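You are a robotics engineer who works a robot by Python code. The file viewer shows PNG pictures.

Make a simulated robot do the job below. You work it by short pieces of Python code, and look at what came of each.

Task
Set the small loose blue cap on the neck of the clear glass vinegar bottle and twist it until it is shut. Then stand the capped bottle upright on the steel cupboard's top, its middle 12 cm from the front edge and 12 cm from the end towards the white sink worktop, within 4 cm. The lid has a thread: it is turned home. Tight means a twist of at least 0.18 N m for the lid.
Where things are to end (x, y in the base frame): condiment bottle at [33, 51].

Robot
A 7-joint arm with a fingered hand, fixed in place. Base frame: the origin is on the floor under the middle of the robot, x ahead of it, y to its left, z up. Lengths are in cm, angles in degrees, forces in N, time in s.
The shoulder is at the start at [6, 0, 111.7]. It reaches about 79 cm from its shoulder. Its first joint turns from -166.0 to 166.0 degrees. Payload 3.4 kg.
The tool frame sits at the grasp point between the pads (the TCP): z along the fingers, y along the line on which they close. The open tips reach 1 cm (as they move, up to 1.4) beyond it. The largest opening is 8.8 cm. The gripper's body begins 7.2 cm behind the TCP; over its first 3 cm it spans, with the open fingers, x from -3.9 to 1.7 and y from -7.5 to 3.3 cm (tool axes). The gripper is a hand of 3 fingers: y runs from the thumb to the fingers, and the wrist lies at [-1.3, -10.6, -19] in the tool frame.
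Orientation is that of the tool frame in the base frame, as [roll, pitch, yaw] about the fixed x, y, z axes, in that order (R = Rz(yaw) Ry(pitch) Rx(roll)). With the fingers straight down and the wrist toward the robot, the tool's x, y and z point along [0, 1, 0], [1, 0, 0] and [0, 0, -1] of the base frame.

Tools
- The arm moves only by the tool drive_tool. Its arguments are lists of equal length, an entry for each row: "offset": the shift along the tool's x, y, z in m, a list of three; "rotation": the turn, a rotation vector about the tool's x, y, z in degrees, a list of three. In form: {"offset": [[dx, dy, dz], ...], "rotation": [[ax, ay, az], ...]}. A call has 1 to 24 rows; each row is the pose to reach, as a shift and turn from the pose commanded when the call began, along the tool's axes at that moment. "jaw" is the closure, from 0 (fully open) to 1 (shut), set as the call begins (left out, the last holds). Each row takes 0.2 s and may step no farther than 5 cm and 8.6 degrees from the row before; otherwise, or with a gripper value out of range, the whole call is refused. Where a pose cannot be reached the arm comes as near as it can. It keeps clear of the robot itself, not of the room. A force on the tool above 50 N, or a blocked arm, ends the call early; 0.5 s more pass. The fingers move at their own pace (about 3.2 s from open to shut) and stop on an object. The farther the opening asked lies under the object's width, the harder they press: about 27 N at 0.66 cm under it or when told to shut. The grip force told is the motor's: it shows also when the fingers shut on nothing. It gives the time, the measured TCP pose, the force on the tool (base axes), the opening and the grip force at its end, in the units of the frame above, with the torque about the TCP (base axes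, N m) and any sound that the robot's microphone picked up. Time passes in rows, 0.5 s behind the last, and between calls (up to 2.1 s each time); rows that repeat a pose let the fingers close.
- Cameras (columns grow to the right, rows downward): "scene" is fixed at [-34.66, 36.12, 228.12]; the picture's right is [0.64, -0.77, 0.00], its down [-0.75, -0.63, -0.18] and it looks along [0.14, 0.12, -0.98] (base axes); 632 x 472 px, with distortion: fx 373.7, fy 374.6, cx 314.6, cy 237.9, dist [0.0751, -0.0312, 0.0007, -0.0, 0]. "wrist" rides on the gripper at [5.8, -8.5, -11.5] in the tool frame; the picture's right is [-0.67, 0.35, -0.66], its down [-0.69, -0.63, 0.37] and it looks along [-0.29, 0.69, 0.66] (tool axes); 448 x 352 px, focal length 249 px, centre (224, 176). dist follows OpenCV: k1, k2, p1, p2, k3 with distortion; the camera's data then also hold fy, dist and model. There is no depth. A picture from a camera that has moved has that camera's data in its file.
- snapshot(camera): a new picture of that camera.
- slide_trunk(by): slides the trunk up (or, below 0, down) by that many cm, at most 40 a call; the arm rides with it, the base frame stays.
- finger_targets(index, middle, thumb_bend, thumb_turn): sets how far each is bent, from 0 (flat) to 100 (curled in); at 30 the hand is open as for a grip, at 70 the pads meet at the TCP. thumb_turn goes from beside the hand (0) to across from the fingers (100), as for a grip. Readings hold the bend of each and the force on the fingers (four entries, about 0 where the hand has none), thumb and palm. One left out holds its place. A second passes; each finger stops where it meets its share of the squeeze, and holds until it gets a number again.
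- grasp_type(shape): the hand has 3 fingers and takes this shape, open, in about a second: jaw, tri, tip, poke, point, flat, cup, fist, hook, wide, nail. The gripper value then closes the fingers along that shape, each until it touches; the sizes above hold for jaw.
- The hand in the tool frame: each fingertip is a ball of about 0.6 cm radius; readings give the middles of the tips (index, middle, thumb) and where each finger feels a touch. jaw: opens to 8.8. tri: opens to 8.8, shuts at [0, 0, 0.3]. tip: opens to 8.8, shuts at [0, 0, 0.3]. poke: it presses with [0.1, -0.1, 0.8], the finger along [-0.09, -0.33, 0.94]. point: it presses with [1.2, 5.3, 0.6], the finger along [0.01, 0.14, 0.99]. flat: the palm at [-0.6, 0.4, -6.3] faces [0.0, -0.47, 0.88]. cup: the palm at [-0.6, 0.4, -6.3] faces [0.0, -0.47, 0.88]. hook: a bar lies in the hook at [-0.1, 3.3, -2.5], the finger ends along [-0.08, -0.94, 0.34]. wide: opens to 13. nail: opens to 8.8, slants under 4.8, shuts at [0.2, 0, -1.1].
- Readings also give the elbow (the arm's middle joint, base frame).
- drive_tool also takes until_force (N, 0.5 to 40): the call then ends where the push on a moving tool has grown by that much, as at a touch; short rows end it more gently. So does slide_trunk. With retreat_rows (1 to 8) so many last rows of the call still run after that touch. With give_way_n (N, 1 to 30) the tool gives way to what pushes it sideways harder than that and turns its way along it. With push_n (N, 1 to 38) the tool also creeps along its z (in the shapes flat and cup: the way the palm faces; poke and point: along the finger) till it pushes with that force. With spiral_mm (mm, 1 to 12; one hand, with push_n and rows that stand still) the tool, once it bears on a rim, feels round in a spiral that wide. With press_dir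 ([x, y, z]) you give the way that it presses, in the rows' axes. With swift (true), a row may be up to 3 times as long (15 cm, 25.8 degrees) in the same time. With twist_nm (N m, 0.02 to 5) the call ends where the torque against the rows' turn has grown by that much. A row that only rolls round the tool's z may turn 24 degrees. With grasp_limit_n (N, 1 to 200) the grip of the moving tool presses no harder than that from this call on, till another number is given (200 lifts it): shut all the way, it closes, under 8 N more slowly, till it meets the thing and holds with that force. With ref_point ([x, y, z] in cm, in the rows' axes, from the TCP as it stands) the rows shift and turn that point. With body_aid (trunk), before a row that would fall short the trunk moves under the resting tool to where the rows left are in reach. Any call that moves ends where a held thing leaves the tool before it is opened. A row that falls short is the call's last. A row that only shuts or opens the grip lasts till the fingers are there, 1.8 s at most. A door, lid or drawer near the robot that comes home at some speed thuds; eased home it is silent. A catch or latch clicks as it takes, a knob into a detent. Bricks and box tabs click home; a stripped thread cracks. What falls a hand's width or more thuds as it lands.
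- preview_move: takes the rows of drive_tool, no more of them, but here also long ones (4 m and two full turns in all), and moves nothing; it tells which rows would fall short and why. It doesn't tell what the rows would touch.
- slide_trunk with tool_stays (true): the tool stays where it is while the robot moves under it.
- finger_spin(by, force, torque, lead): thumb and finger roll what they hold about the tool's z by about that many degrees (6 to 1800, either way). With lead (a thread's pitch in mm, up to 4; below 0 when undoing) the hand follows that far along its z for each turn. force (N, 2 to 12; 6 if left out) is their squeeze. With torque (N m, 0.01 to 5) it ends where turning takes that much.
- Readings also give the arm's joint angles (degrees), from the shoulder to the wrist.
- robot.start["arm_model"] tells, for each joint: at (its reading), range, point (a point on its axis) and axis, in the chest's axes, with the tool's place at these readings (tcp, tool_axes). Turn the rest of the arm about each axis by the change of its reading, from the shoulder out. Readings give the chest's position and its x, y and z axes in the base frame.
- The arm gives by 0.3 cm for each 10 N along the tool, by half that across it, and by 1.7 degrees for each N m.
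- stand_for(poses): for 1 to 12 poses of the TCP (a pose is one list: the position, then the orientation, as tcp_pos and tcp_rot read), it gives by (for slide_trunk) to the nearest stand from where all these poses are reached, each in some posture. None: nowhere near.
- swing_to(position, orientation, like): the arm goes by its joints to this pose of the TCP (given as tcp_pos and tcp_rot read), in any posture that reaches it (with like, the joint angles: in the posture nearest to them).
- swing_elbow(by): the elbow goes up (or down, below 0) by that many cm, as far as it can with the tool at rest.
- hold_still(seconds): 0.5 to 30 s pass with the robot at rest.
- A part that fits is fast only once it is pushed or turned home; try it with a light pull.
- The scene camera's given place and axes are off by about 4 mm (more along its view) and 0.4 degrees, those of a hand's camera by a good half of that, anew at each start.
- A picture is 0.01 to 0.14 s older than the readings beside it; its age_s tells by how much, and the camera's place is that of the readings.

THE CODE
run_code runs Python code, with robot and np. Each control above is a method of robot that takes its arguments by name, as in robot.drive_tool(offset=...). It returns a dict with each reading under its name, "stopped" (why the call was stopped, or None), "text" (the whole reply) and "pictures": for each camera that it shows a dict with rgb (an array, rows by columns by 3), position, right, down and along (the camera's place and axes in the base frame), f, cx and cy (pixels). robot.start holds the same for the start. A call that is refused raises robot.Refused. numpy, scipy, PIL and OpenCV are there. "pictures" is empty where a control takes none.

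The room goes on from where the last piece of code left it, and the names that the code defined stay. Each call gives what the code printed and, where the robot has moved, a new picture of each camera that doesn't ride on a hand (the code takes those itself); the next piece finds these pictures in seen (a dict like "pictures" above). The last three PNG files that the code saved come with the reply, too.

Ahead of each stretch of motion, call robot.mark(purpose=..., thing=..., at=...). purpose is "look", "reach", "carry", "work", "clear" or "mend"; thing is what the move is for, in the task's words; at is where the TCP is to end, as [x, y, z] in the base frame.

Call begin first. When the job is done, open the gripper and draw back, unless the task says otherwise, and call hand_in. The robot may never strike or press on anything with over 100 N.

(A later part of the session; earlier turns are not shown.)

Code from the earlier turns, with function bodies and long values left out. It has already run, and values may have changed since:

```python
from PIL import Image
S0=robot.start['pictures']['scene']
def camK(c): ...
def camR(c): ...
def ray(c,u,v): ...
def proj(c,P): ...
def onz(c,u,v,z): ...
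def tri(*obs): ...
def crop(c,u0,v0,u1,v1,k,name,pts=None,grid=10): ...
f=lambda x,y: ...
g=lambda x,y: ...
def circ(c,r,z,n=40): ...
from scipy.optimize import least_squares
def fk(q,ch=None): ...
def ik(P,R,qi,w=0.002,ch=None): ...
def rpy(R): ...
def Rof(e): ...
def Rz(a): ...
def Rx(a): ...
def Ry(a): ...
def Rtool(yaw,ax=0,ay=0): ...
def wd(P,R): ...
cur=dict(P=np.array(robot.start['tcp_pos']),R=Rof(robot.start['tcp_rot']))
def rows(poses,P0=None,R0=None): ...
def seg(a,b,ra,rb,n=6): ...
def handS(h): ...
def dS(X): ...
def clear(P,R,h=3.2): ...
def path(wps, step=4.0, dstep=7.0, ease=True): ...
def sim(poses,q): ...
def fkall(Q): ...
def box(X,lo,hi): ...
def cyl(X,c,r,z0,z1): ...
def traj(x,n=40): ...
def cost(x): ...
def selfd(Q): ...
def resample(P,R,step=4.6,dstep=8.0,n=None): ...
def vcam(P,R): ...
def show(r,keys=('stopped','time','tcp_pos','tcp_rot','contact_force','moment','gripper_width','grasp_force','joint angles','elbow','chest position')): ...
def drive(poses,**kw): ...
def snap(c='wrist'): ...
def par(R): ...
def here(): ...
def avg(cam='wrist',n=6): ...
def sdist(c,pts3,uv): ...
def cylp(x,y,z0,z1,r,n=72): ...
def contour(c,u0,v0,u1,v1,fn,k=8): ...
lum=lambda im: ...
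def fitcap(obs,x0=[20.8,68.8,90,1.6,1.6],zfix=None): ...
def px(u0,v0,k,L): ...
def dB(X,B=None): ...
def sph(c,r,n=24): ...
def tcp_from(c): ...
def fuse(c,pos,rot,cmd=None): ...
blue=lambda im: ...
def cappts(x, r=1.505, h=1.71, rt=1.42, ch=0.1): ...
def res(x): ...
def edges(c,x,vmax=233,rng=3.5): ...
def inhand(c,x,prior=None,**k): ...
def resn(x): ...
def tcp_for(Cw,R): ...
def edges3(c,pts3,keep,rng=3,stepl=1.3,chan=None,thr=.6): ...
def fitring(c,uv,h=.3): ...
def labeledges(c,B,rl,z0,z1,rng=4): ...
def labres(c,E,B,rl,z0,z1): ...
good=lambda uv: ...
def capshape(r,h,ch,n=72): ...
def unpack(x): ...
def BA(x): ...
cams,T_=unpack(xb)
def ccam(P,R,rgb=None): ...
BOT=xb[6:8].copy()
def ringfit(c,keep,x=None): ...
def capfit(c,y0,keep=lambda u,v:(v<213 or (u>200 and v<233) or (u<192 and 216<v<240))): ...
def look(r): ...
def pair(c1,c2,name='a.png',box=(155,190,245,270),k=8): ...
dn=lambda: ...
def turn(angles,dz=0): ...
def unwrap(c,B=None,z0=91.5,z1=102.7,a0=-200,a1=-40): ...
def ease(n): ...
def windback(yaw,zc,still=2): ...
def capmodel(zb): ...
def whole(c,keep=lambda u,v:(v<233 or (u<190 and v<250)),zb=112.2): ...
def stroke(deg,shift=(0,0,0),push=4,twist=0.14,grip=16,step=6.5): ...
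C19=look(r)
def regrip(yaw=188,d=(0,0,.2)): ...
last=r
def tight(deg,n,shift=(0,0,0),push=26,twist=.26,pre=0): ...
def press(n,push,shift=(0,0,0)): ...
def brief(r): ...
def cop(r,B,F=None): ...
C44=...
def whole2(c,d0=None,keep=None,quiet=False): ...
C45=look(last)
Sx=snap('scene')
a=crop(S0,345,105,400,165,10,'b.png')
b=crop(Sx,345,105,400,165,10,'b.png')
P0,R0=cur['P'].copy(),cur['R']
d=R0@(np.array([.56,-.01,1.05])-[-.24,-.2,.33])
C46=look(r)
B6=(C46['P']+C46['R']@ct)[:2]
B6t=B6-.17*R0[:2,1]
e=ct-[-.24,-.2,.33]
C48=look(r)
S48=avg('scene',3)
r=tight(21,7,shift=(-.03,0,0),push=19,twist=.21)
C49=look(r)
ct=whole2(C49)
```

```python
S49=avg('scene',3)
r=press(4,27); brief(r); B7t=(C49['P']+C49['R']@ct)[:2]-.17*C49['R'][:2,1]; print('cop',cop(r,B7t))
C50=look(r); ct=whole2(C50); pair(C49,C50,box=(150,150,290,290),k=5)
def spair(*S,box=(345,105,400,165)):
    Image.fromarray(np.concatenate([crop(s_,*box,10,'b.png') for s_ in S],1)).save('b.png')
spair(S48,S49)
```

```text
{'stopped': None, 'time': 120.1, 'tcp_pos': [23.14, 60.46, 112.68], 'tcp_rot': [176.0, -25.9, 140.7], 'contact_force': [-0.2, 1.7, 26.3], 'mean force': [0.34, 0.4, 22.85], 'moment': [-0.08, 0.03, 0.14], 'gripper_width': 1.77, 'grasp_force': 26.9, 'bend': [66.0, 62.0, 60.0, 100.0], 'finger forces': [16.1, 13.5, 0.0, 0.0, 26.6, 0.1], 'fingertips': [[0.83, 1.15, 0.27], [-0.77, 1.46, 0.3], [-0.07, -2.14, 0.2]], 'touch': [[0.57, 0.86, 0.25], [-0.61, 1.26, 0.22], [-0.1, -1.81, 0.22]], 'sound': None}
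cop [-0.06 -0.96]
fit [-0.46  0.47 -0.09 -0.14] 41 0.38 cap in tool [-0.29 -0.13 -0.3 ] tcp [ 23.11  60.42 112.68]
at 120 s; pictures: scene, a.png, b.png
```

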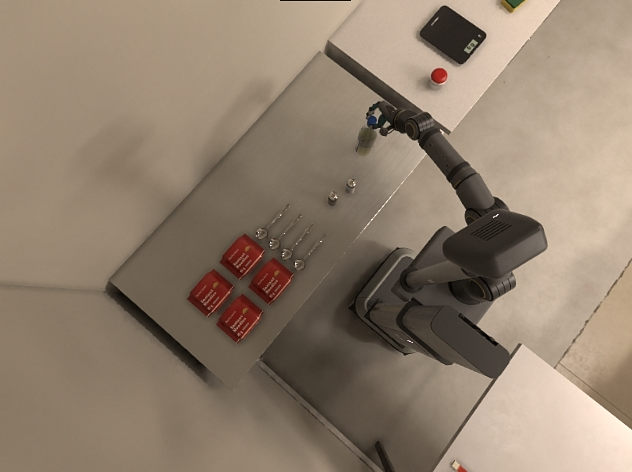

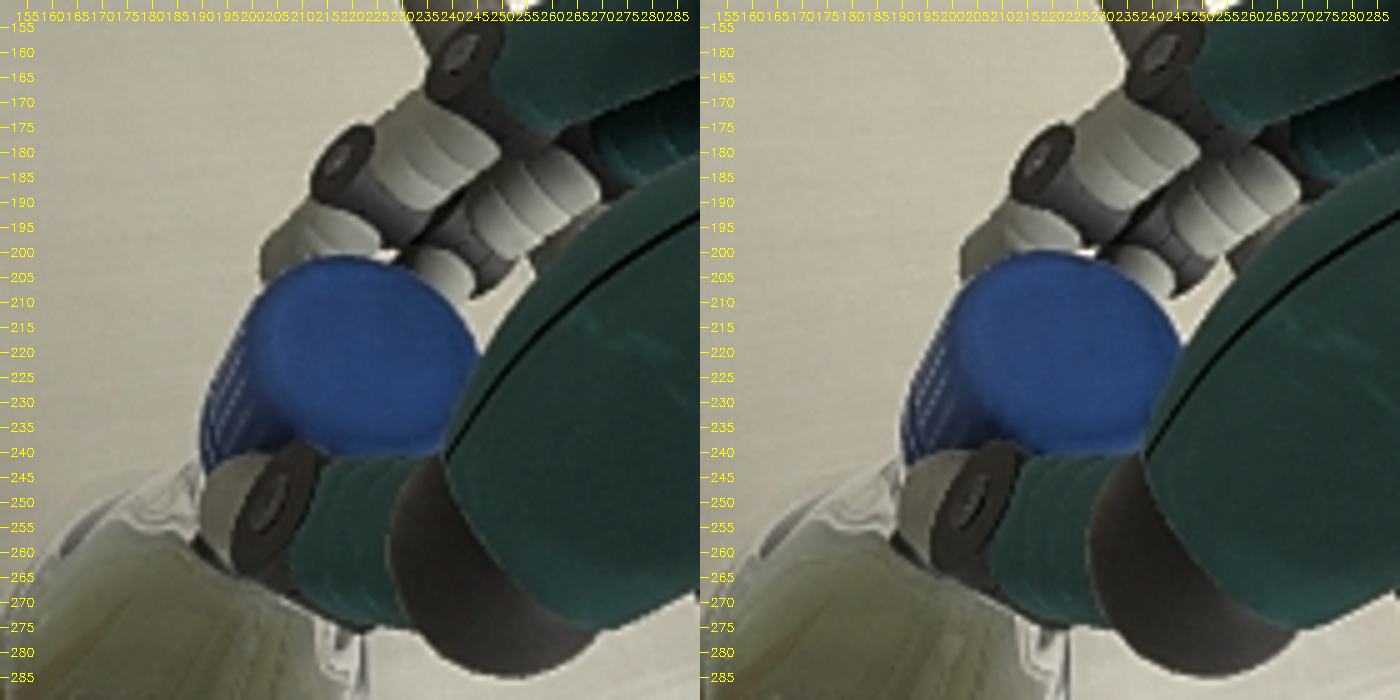

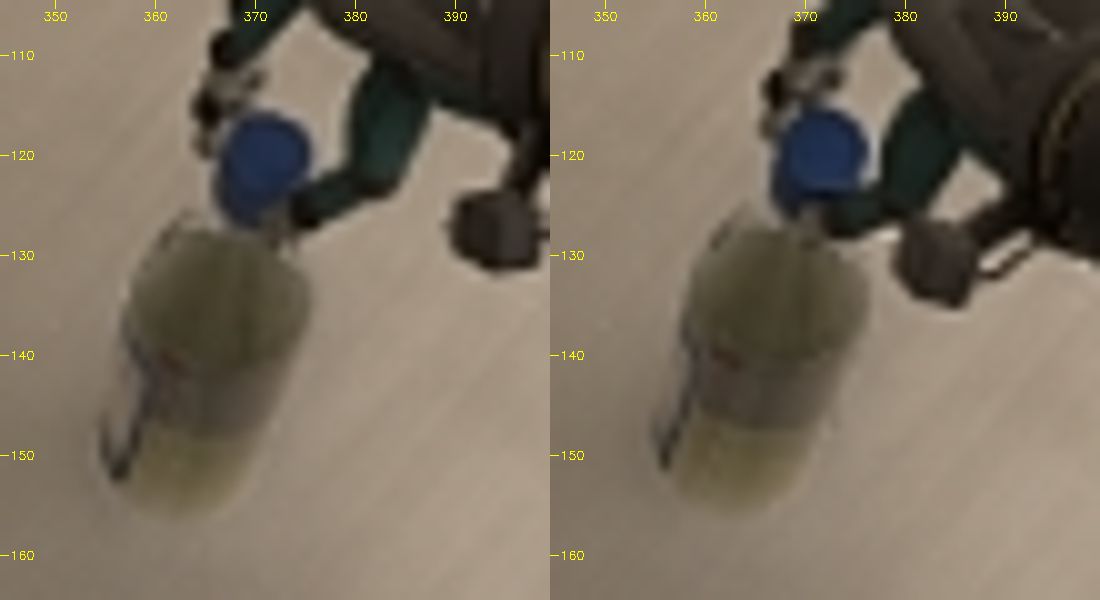

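```python
Cc=np.array([-.3,-.1,-.3])
r=tight(10,5,shift=(0,.03,0),push=28,twist=.11); print(r['text']); print('cop',cop(r,B7t))
C51=look(r); ct=whole2(C51); pair(C50,C51,box=(150,150,290,290),k=5); S51=avg('scene',3); spair(S49,S51)
```

```text
time: 122.0
tcp_pos: [23.16, 60.37, 112.57]
tcp_rot: [175.9, -25.8, 131.1]
contact_force: [-0.1, 0.9, 28.0]
moment: [-0.13, -0.01, 0.2]
gripper_width: 1.8
grasp_force: 26.6
shape: jaw
bend: [67.0, 61.0, 60.0, 100.0]
finger forces: [16.0, 13.9, 0.0, 0.0, 26.8, 0.0]
fingertips: [[0.88, 1.08, 0.3], [-0.82, 1.55, 0.33], [-0.14, -2.09, 0.09]]
touch: [[0.56, 0.75, -0.02], [-0.73, 1.23, 0.34], [-0.24, -1.85, 0.12]]
joint angles: [-80.2, 33.2, -11.5, 69.7, 4.4, 30.5, 39.1]
elbow: [9.44, 16.67, 131.15]
joints allow a turn about the tool's z of: [40.0, -90.0]
trunk travel left (down, up): [-59.0, 0.0]
chest position: [-0.21, -0.14, 111.6]
chest axes: [[1.0, 0.0, 0.0016], [0.0, 1.0, 0.0008], [-0.0016, -0.0008, 1.0]]
cop [-0.   -0.59]
fit [-0.48  0.3  -0.09 -0.14] 37 0.47 cap in tool [-0.32 -0.13 -0.45] tcp [ 23.11  60.36 112.56]
at 122 s; pictures: scene, a.png, b.png
```

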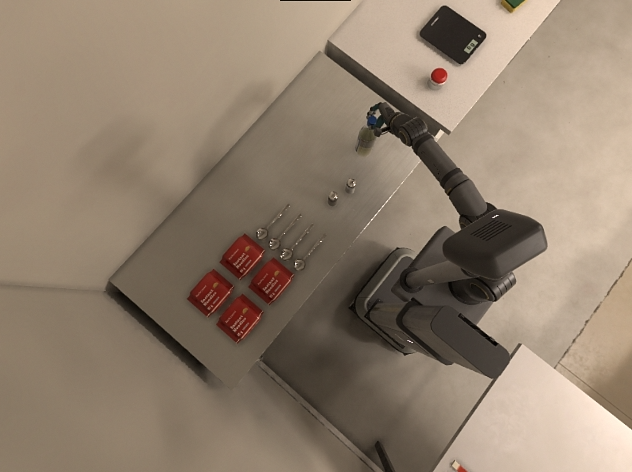

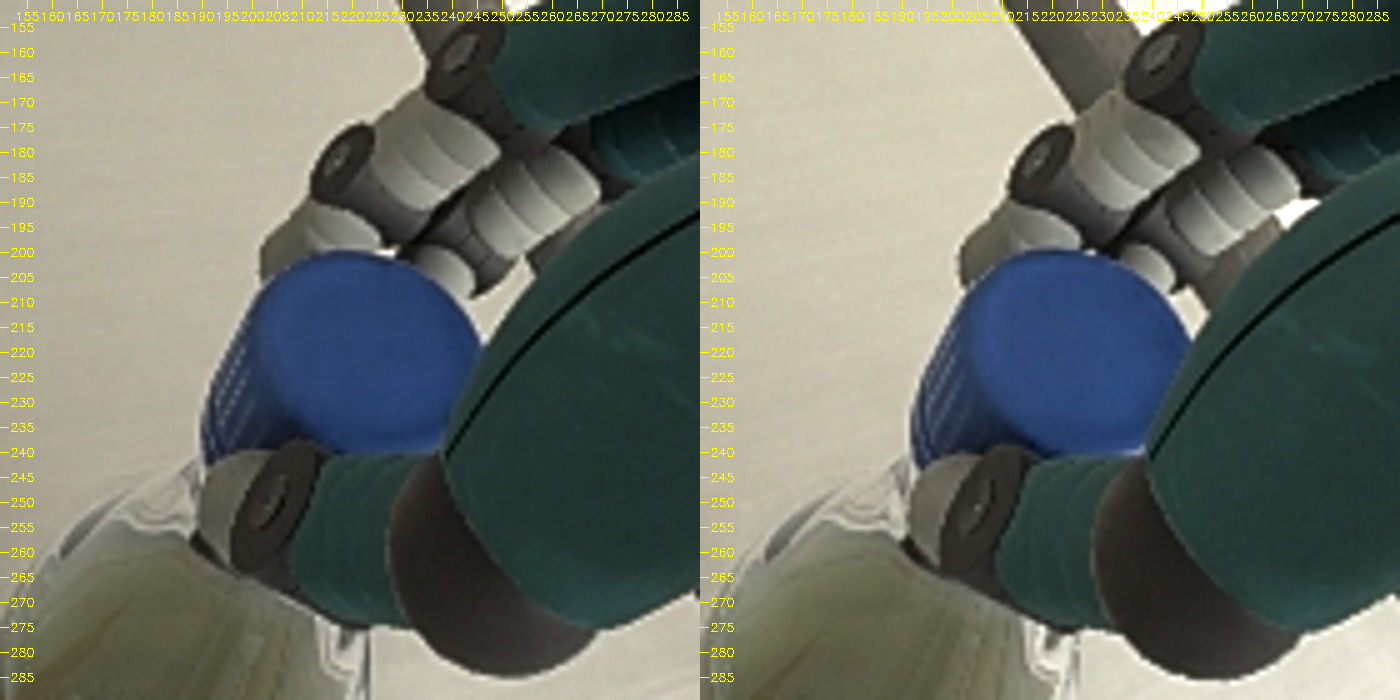

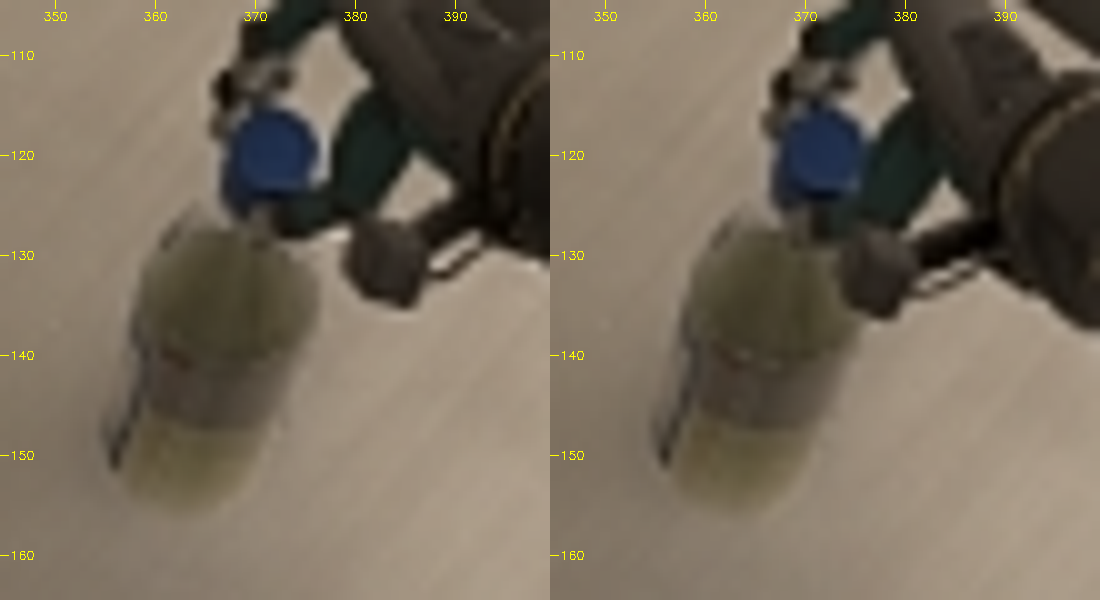

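```python
r=tight(8,4,shift=(0,.02,0),push=28,twist=.09); print(r['text']); print('cop',cop(r,B7t))
C52=look(r); ct=whole2(C52); pair(C51,C52,box=(150,150,290,290),k=5); S52=avg('scene',3); spair(S51,S52)
```

```text
time: 123.4
tcp_pos: [23.11, 60.48, 112.55]
tcp_rot: [176.1, -25.7, 122.8]
contact_force: [-0.2, 0.7, 27.9]
moment: [-0.15, 0.04, 0.19]
gripper_width: 1.81
grasp_force: 27.4
shape: jaw
bend: [67.0, 61.0, 60.0, 100.0]
finger forces: [15.5, 14.2, 0.1, 0.0, 27.6, 0.0]
fingertips: [[0.88, 1.08, 0.3], [-0.82, 1.55, 0.33], [-0.32, -2.1, 0.19]]
touch: [[0.67, 0.79, 0.13], [-0.72, 1.33, 0.27], [-0.25, -1.71, 0.13]]
joint angles: [-88.5, 34.4, -20.8, 69.2, -1.0, 32.4, 53.5]
elbow: [7.65, 17.4, 131.04]
joints allow a turn about the tool's z of: [40.0, -100.0]
trunk travel left (down, up): [-59.0, 0.0]
chest position: [-0.23, -0.15, 111.6]
chest axes: [[1.0, 0.0, 0.0018], [0.0, 1.0, 0.001], [-0.0018, -0.001, 1.0]]
cop [-0.12 -0.43]
fit [-0.45  0.43 -0.1  -0.17] 27 0.46 cap in tool [-0.38 -0.08 -0.45] tcp [ 23.12  60.54 112.55]
at 123 s; pictures: scene, a.png, b.png
```

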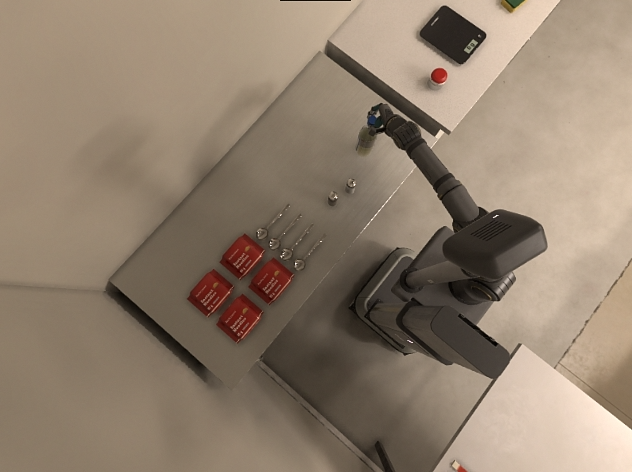

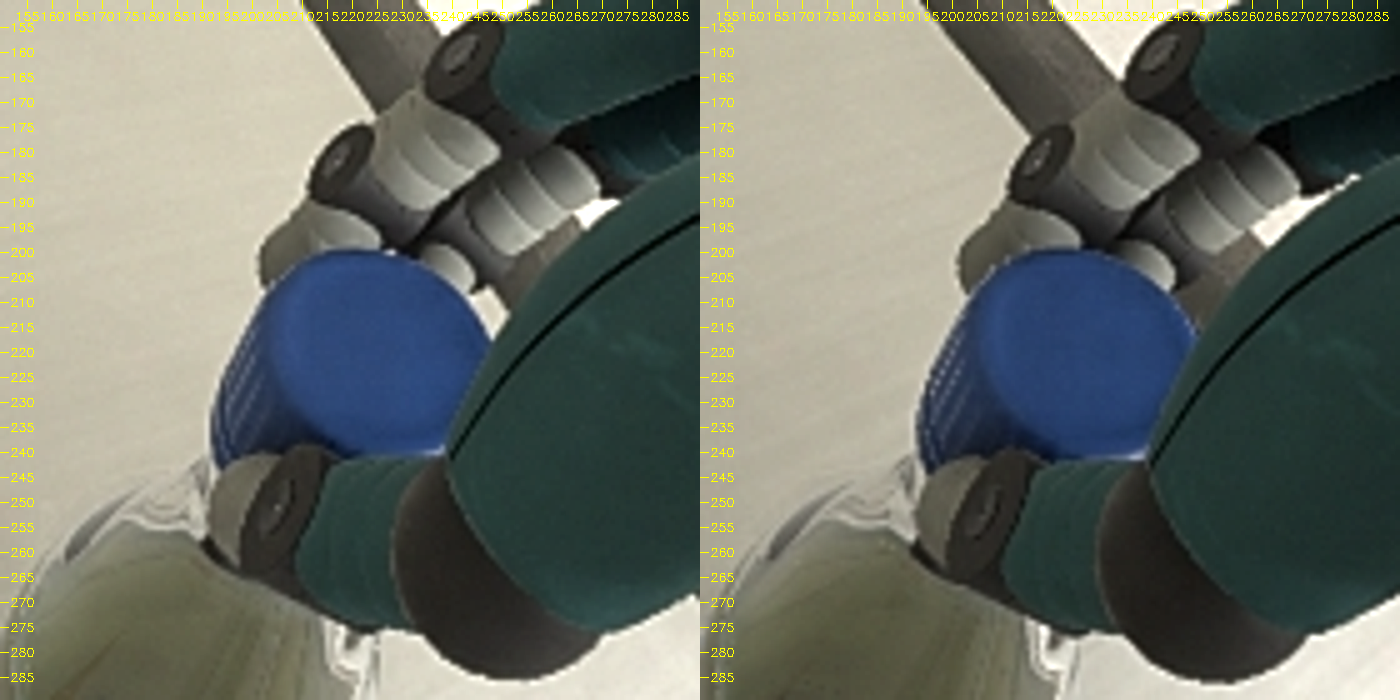

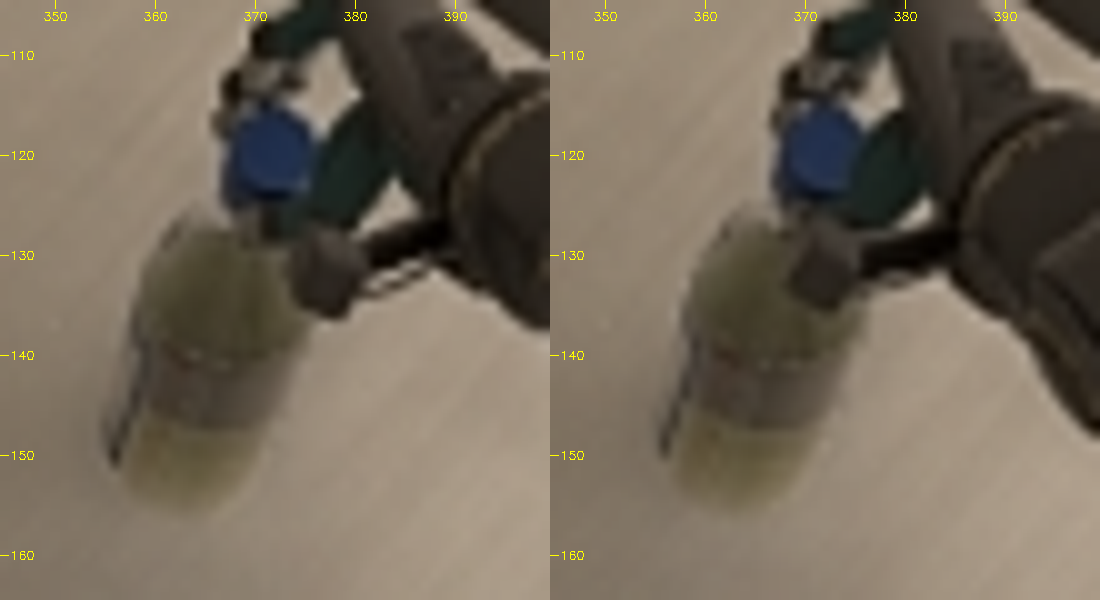

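```python
r=press(7,1); brief(r)
P0,R0=cur['P'].copy(),cur['R']
r=drive([(P0,R0)]*2+[(P0+[0,0,.2],R0),(P0+[0,0,.4],R0)],jaw=0.55); brief(r)
C53=look(r); ct=whole2(C53); pair(C52,C53,box=(150,150,290,290),k=5); S53=avg('scene',3); spair(S52,S53)
```

```text
{'stopped': None, 'time': 125.5, 'tcp_pos': [23.17, 60.5, 113.02], 'tcp_rot': [176.7, -25.2, 122.2], 'contact_force': [1.8, 0.6, 2.4], 'mean force': [-0.15, -0.26, 7.89], 'moment': [0.03, -0.06, 0.05], 'gripper_width': 1.76, 'grasp_force': 24.6, 'bend': [67.0, 61.0, 60.0, 100.0], 'finger forces': [9.6, 8.8, 0.0, 0.1, 16.4, 0.0], 'fingertips': [[0.58, 1.11, 0.31], [-0.99, 1.6, 0.32], [-0.32, -2.27, 0.17]], 'touch': [[0.38, 0.8, 0.05], [-0.86, 1.18, 0.38], [-0.39, -1.88, 0.16]], 'sound': None}
{'stopped': None, 'time': 127.6, 'tcp_pos': [23.2, 60.58, 113.19], 'tcp_rot': [176.9, -25.1, 122.0], 'contact_force': [0.0, -0.5, -0.3], 'mean force': None, 'moment': [0.01, 0.02, 0.0], 'gripper_width': 3.92, 'grasp_force': 0.0, 'bend': [52.0, 52.0, 52.0, 100.0], 'finger forces': [0.1, 0.0, 0.0, 0.1, 0.0, 0.0], 'fingertips': [[0.48, 2.61, 0.25], [-0.97, 2.6, 0.25], [0.04, -2.73, 0.28]], 'touch': None, 'sound': None}
fit [-0.39  0.32 -0.09 -0.16] 36 0.28 cap in tool [-0.77 -0.14  0.04] tcp [ 23.15  60.56 113.17]
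at 128 s; pictures: scene, a.png, b.png
```

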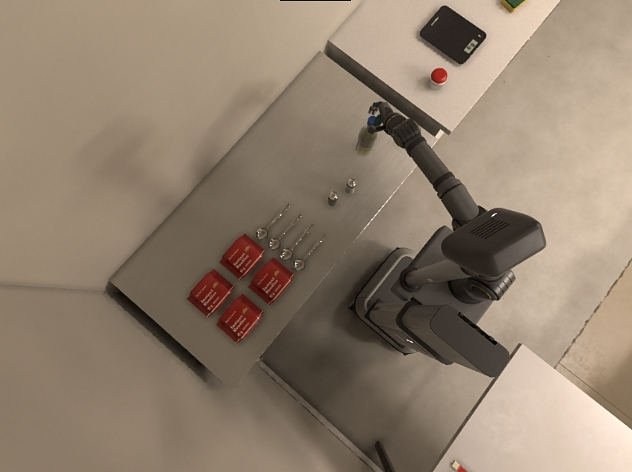

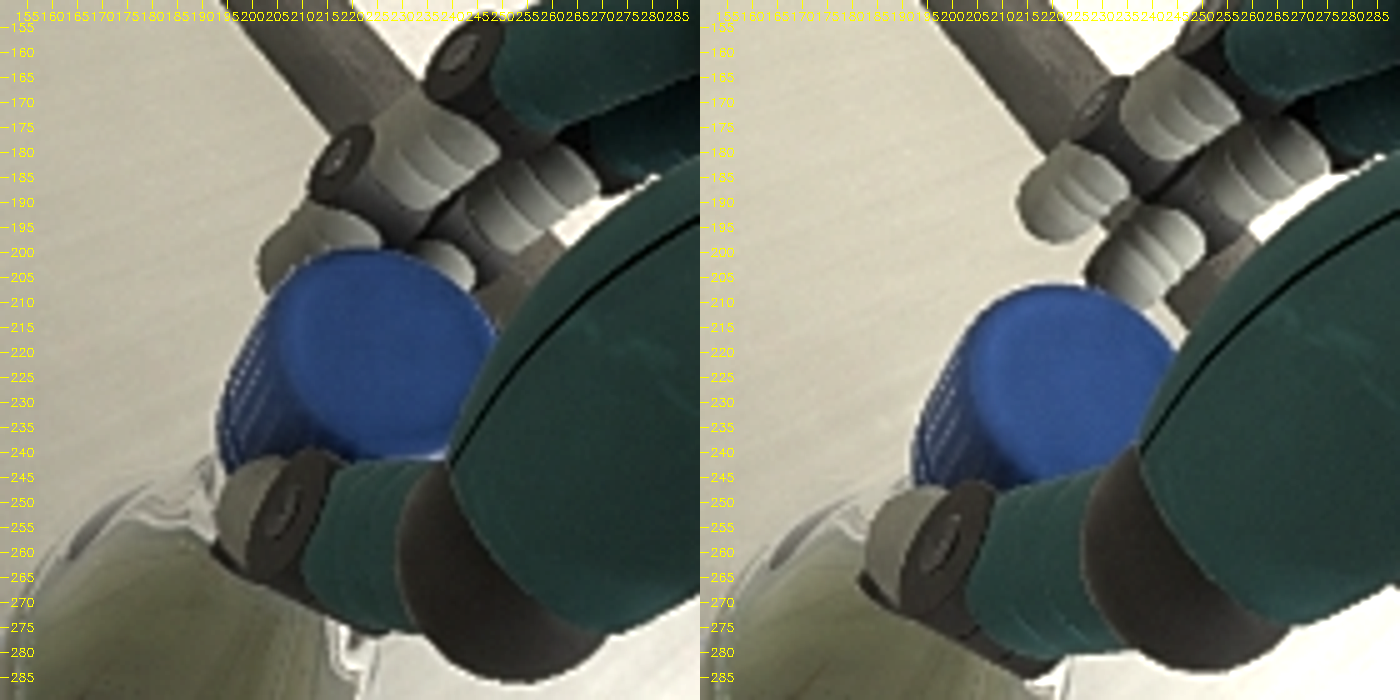

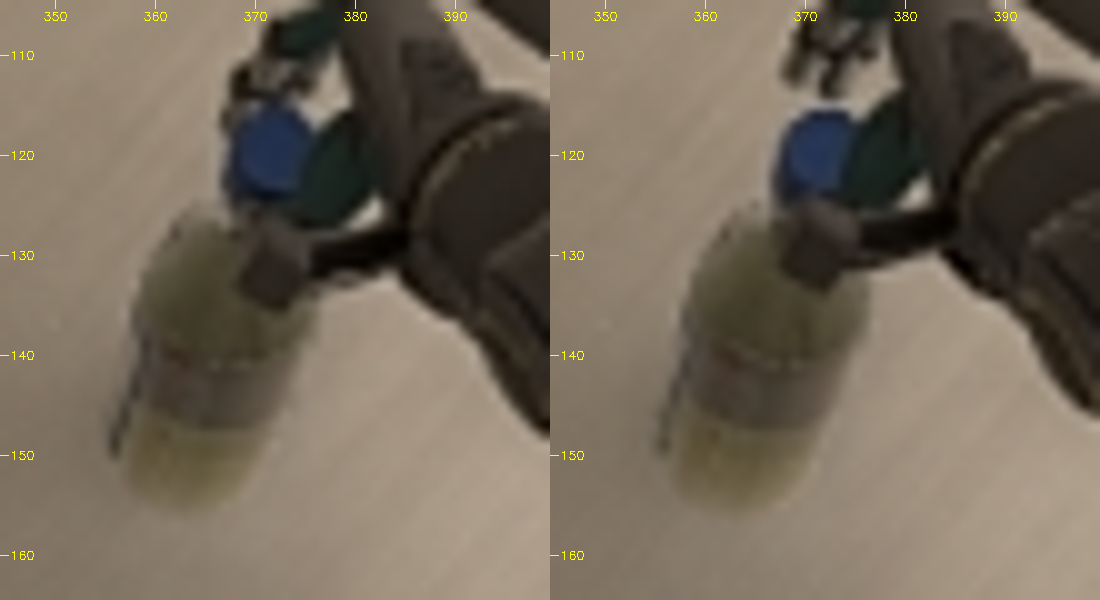

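```python
Bw=C53['P']+C53['R']@ct
Rn=Rtool(140,-3,27); want=np.array([-.27,-.25,.43])
dP=Bw-Rn@want-C53['P']; print(dP)
P0=cur['P'].copy(); a=par(cur['R']); b=np.array([140,-3,27])
r=drive([(P0+dP*s_,Rtool(*(a+(b-a)*s_))) for s_ in ease(4)]); brief(r)
C54=look(r); ct=whole2(C54); pair(C46,C54,box=(150,150,290,290),k=5)
```

```text
[ 0.35 -0.44  0.15]
{'stopped': None, 'time': 129.0, 'tcp_pos': [23.49, 60.1, 113.42], 'tcp_rot': [176.8, -27.0, 141.0], 'contact_force': [-0.7, -0.1, 0.9], 'mean force': None, 'moment': [0.02, 0.04, 0.01], 'gripper_width': 3.92, 'grasp_force': 0.0, 'bend': [52.0, 52.0, 52.0, 100.0], 'finger forces': [0.2, 0.0, 0.0, 0.0, 0.0, 0.0], 'fingertips': [[0.48, 2.61, 0.25], [-0.97, 2.6, 0.25], [0.04, -2.73, 0.28]], 'touch': None, 'sound': None}
fit [-0.41  0.34 -0.09 -0.17] 60 0.21 cap in tool [-0.21 -0.28  0.58] tcp [ 23.58  60.07 113.41]
at 129 s; pictures: scene, a.png
```

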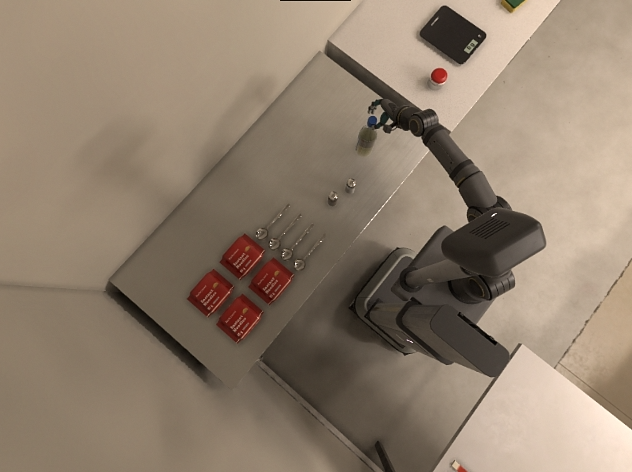

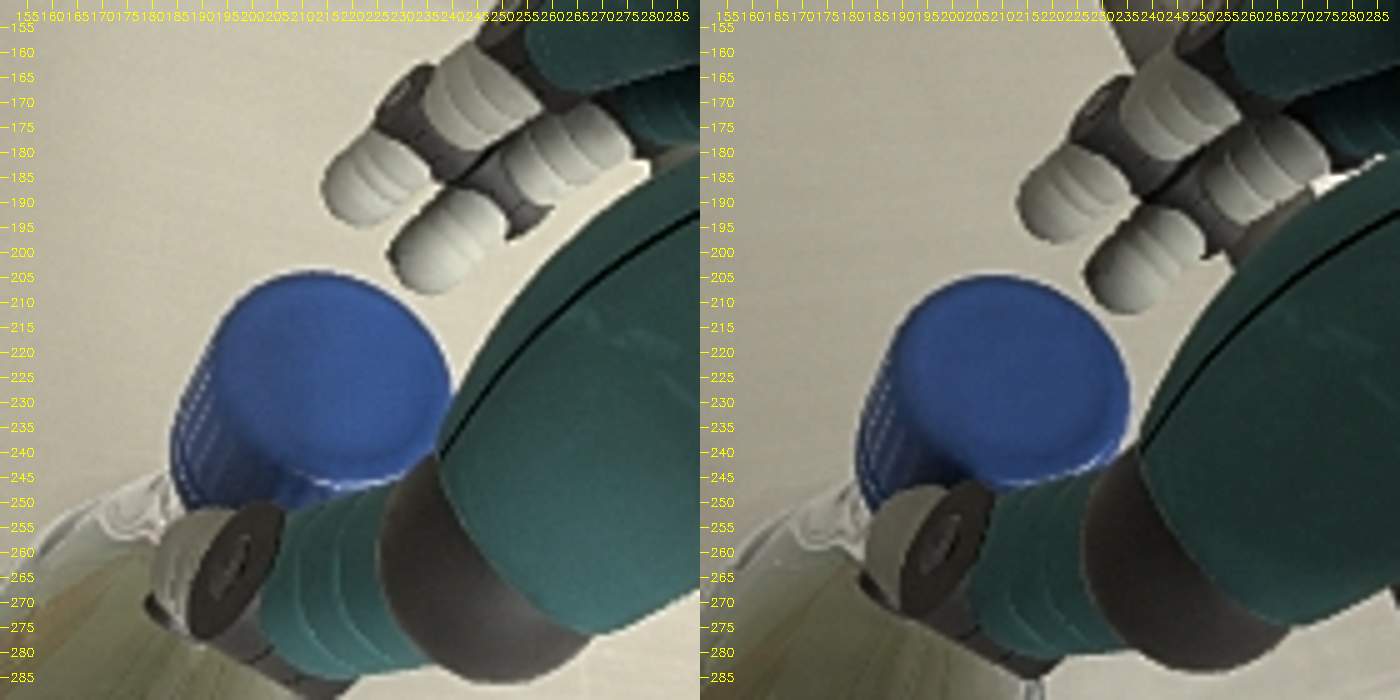

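```python
B8t=(C54['P']+C54['R']@ct)[:2]-.17*C54['R'][:2,1]
r=drive([(cur['P'],cur['R'])]*2,jaw=1.0); brief(r); C55=look(r); whole2(C55)
if r['grasp_force']>12:
    r=press(6,22); brief(r); print('cop',cop(r,B8t))
C56=look(r); ct=whole2(C56); pair(C55,C56,box=(150,150,290,290),k=5)
```

```text
{'stopped': None, 'time': 130.9, 'tcp_pos': [23.48, 60.12, 113.38], 'tcp_rot': [176.8, -27.0, 141.0], 'contact_force': [0.8, 0.3, -0.6], 'mean force': [0.26, 0.06, 0.33], 'moment': [-0.02, -0.02, 0.01], 'gripper_width': 1.99, 'grasp_force': 19.0, 'bend': [63.0, 64.0, 55.0, 100.0], 'finger forces': [11.6, 7.9, 0.1, 0.1, 17.7, 0.0], 'fingertips': [[0.47, 1.31, 0.41], [-0.82, 1.18, 0.47], [0.01, -2.42, 0.29]], 'touch': [[0.41, 1.02, 0.27], [-0.73, 0.89, 0.44], [-0.04, -2.03, 0.33]], 'sound': None}
fit [-0.46  0.26 -0.09 -0.16] 56 0.25 cap in tool [-0.22 -0.38  0.51] tcp [ 23.57  60.1  113.37]
{'stopped': None, 'time': 132.4, 'tcp_pos': [23.64, 60.07, 112.95], 'tcp_rot': [175.8, -27.4, 141.5], 'contact_force': [0.7, 0.6, 20.6], 'mean force': [1.31, 0.53, 12.89], 'moment': [-0.02, 0.02, 0.1], 'gripper_width': 1.78, 'grasp_force': 26.8, 'bend': [64.0, 65.0, 55.0, 99.0], 'finger forces': [18.9, 14.4, 0.0, 0.0, 29.0, 0.0], 'fingertips': [[0.53, 1.29, 0.29], [-0.8, 1.19, 0.29], [0.23, -2.2, 0.24]], 'touch': [[0.46, 1.03, 0.26], [-0.73, 0.9, 0.42], [0.2, -2.02, 0.14]], 'sound': None}
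cop [-0.36 -0.37]
fit [-0.48  0.22 -0.09 -0.16] 59 0.3 cap in tool [-0.01 -0.38  0.23] tcp [ 23.61  60.04 113.03]
at 132 s; pictures: scene, a.png
```

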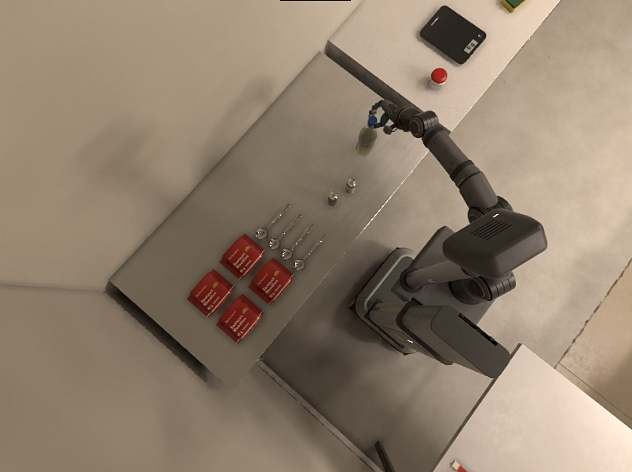

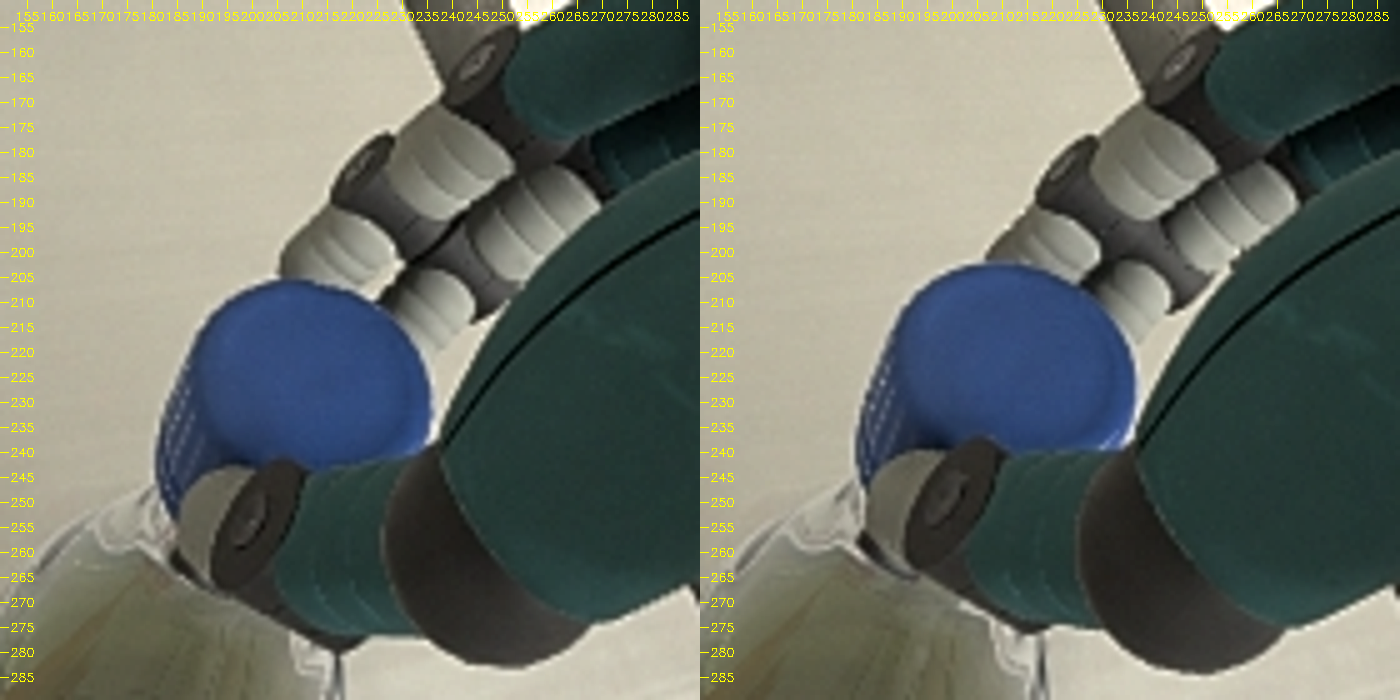

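```python
Cc=np.array([0,-.1,.23]); S56=avg('scene',3)
r=tight(7,5,push=37,twist=.2,pre=1); brief(r); print('cop',cop(r,B8t))
C57=look(r); ct=whole2(C57); pair(C56,C57,box=(150,150,290,290),k=5); S57=avg('scene',3); spair(S56,S57)
```

```text
{'stopped': None, 'time': 134.7, 'tcp_pos': [23.7, 59.91, 112.88], 'tcp_rot': [175.3, -27.9, 135.5], 'contact_force': [2.1, 0.8, 36.6], 'mean force': None, 'moment': [-0.05, 0.07, 0.24], 'gripper_width': 1.86, 'grasp_force': 27.0, 'bend': [64.0, 65.0, 55.0, 99.0], 'finger forces': [21.2, 14.9, 0.0, 0.1, 30.4, 0.0], 'fingertips': [[0.53, 1.29, 0.29], [-0.75, 1.3, 0.21], [0.23, -2.2, 0.24]], 'touch': [[0.45, 1.1, 0.23], [-0.56, 0.99, 0.47], [0.24, -1.93, 0.18]], 'sound': None}
cop [-0.88 -0.45]
fit [-0.46  0.19 -0.09 -0.15] 56 0.3 cap in tool [ 0.04 -0.31  0.08] tcp [ 23.59  59.94 112.89]
at 135 s; pictures: scene, a.png, b.png
```

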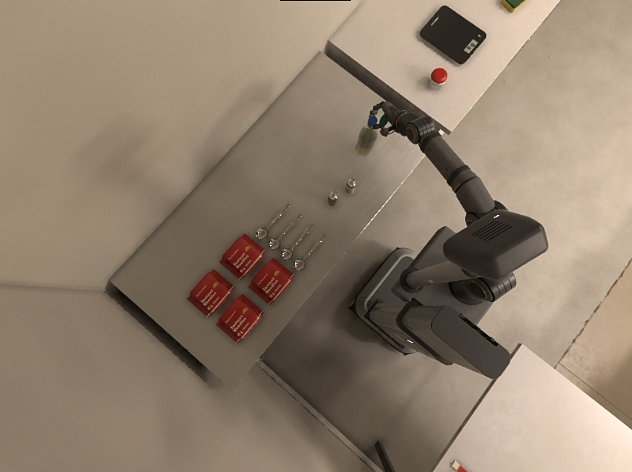

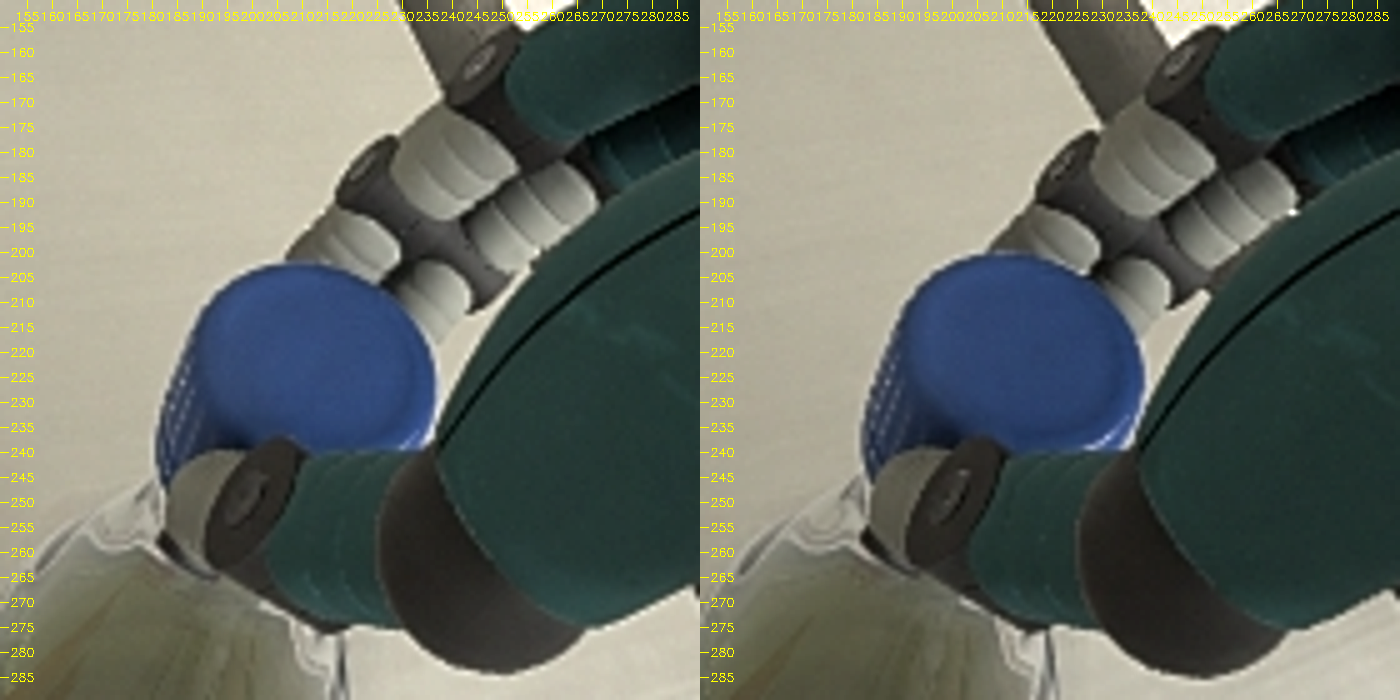

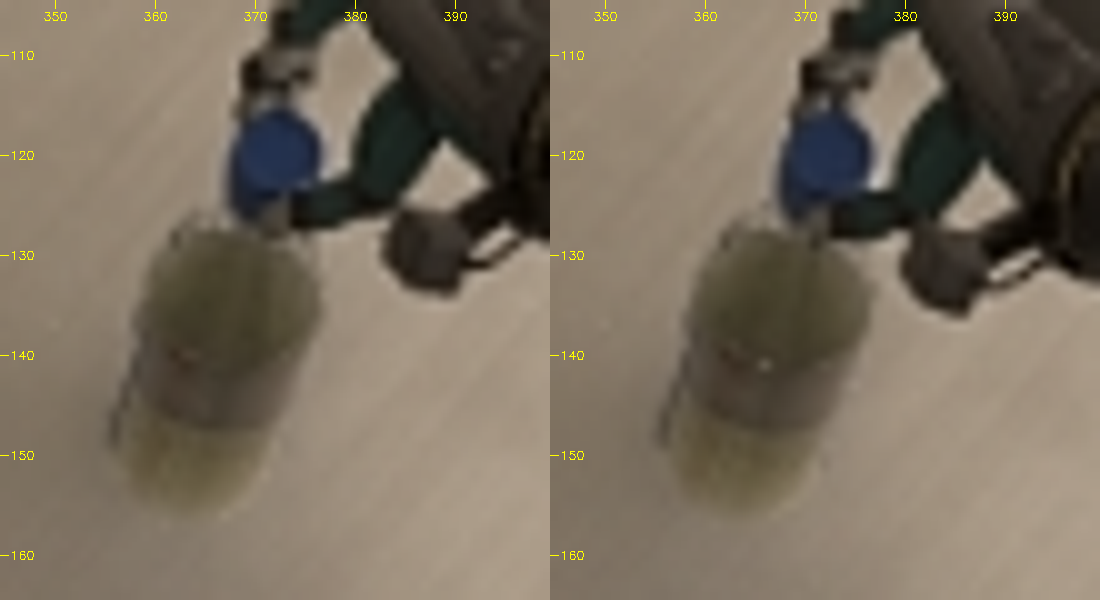

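```python
Cc=np.array([0,-.4,.1])
r=tight(6,4,shift=(.03,.02,0),push=37,twist=.07); print(r['text']); print('cop',cop(r,B8t))
C58=look(r); ct=whole2(C58); S58=avg('scene',3)
if r['contact_force'][2]>5:
    r=press(7,1); brief(r)
C59=look(r); ct=whole2(C59); pair(C58,C59,box=(150,150,290,290),k=5); spair(S57,S58)
print('corner',tri((cams[0],181,74.5),(cams[1],123.5,251)), onz(cams[0],181,74.5,90.1),onz(cams[1],123.5,251,90.1),onz(C19,272.5,285,90.1), onz(cams[0],107,129,90.1))
```

```text
time: 136.0
tcp_pos: [23.72, 59.88, 112.87]
tcp_rot: [175.6, -28.1, 129.2]
contact_force: [0.6, -0.3, 37.6]
moment: [-0.07, 0.13, 0.26]
gripper_width: 1.87
grasp_force: 27.4
shape: jaw
bend: [64.0, 65.0, 55.0, 100.0]
finger forces: [20.7, 14.1, 0.1, 0.0, 31.1, 0.0]
fingertips: [[0.53, 1.29, 0.29], [-0.8, 1.22, 0.18], [0.23, -2.2, 0.24]]
touch: [[0.5, 1.02, 0.17], [-0.67, 1.0, 0.27], [0.18, -1.93, 0.25]]
joint angles: [-80.6, 31.7, -13.0, 72.7, 6.5, 27.9, 39.7]
elbow: [9.48, 16.12, 132.41]
joints allow a turn about the tool's z of: [40.0, -100.0]
trunk travel left (down, up): [-59.0, 0.0]
chest position: [-0.26, -0.19, 111.65]
chest axes: [[1.0, 0.0, 0.0018], [0.0, 1.0, 0.0019], [-0.0018, -0.0019, 1.0]]
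cop [-0.2   0.06]
fit [-0.34  0.13 -0.09 -0.15] 51 0.26 cap in tool [ 0.02 -0.3   0.09] tcp [ 23.7   59.86 112.9 ]
{'stopped': None, 'time': 137.6, 'tcp_pos': [23.68, 60.03, 113.15], 'tcp_rot': [176.9, -27.2, 128.2], 'contact_force': [1.4, -1.6, 2.8], 'mean force': [0.1, -0.86, 14.29], 'moment': [-0.04, -0.01, 0.0], 'gripper_width': 1.78, 'grasp_force': 26.8, 'bend': [64.0, 65.0, 55.0, 100.0], 'finger forces': [17.8, 12.6, 0.0, 0.0, 27.7, 0.1], 'fingertips': [[0.4, 1.3, 0.27], [-0.78, 1.35, 0.37], [-0.07, -2.36, 0.19]], 'touch': [[0.29, 1.0, 0.14], [-0.64, 1.01, 0.33], [-0.01, -2.0, 0.27]], 'sound': None}
fit [-0.4   0.25 -0.09 -0.15] 57 0.24 cap in tool [-0.17 -0.38  0.33] tcp [ 23.66  60.06 113.2 ]
corner (array([45.05, 40.39, 89.95]), [np.float64(0.05), np.float64(0.05)]) [44.78 40.32 90.1 ] [45.02 40.36 90.1 ] [45.14 40.44 90.1 ] [13.66 40.23 90.1 ]
at 138 s; pictures: scene, a.png, b.png
```

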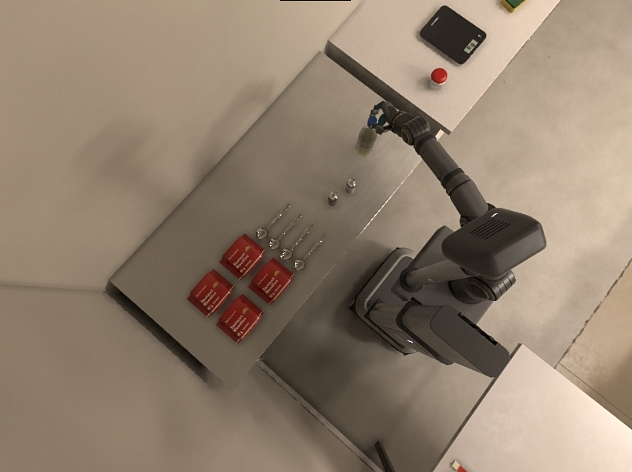

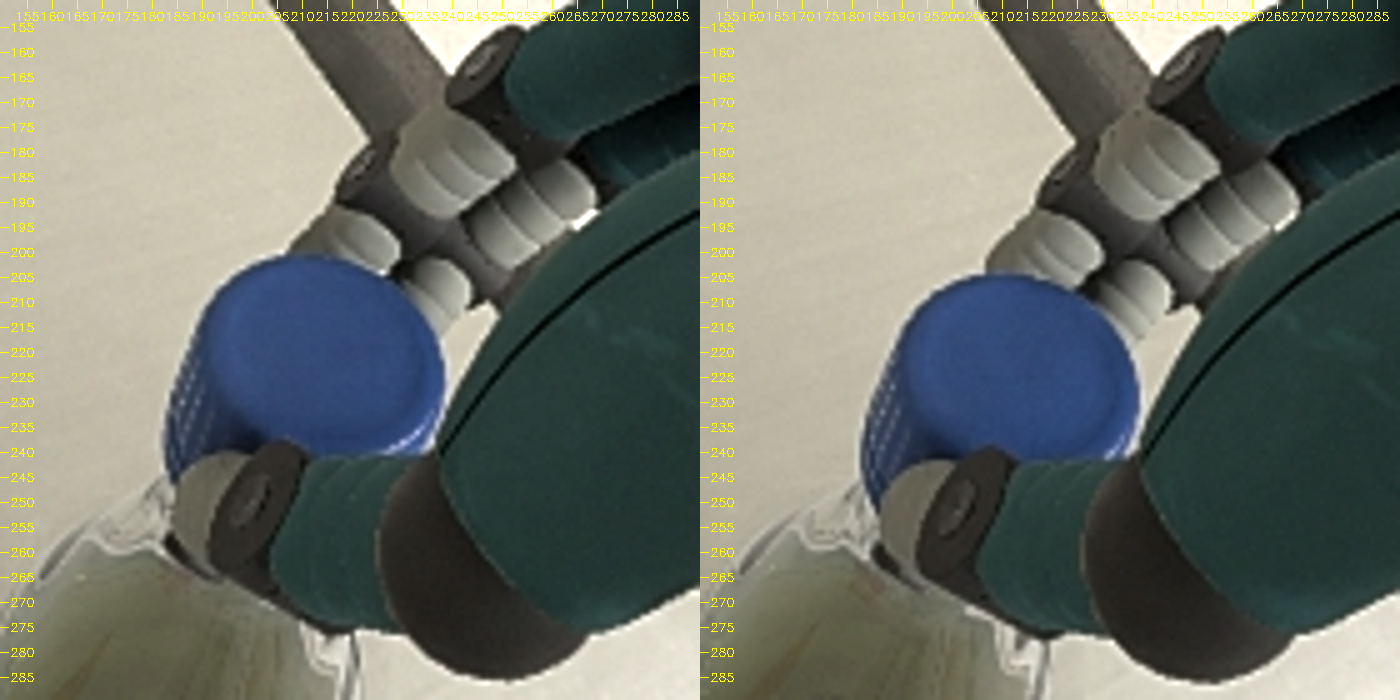

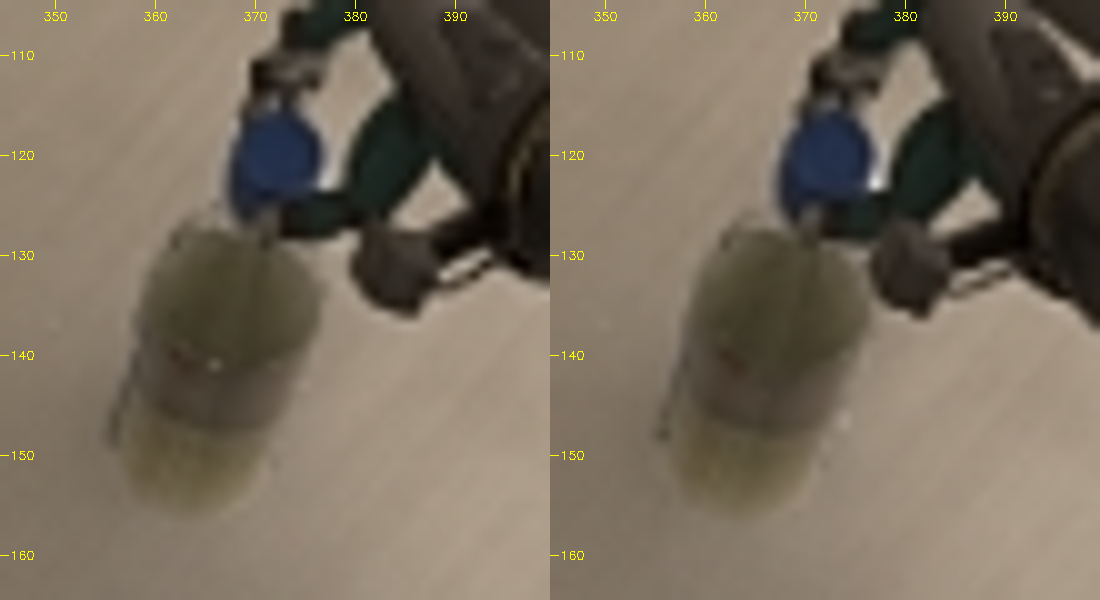

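```python
Bn=(C59['P']+C59['R']@ct)[:2]-.17*C59['R'][:2,1]; dxy=np.array([33,51.7])-Bn; print(Bn,dxy)
robot.mark(purpose='carry',thing='clear glass vinegar bottle',at=(C59['P']+np.r_[dxy,0]).round(1).tolist())
Pb,R0=cur['P'].copy(),cur['R']
r=drive([(Pb+[0,0,z],R0) for z in (.3,.8,1.4,1.9,2.1)]); brief(r)
C60=look(r); pair(C59,C60,box=(110,150,290,350),k=4)
```

```text
[23.24 59.74] [ 9.76 -8.04]
{'stopped': None, 'time': 139.2, 'tcp_pos': [23.61, 60.08, 115.27], 'tcp_rot': [176.9, -27.2, 128.2], 'contact_force': [-0.5, 0.7, -8.0], 'mean force': None, 'moment': [0.01, 0.0, -0.04], 'gripper_width': 1.66, 'grasp_force': 26.9, 'bend': [64.0, 65.0, 55.0, 100.0], 'finger forces': [16.5, 11.5, 0.0, 0.0, 25.3, 0.1], 'fingertips': [[0.42, 1.18, 0.26], [-0.93, 1.19, 0.26], [-0.09, -2.39, 0.13]], 'touch': [[0.28, 0.99, 0.26], [-0.71, 0.84, 0.37], [0.06, -2.1, 0.2]], 'sound': None}
at 139 s; pictures: scene, a.png
```

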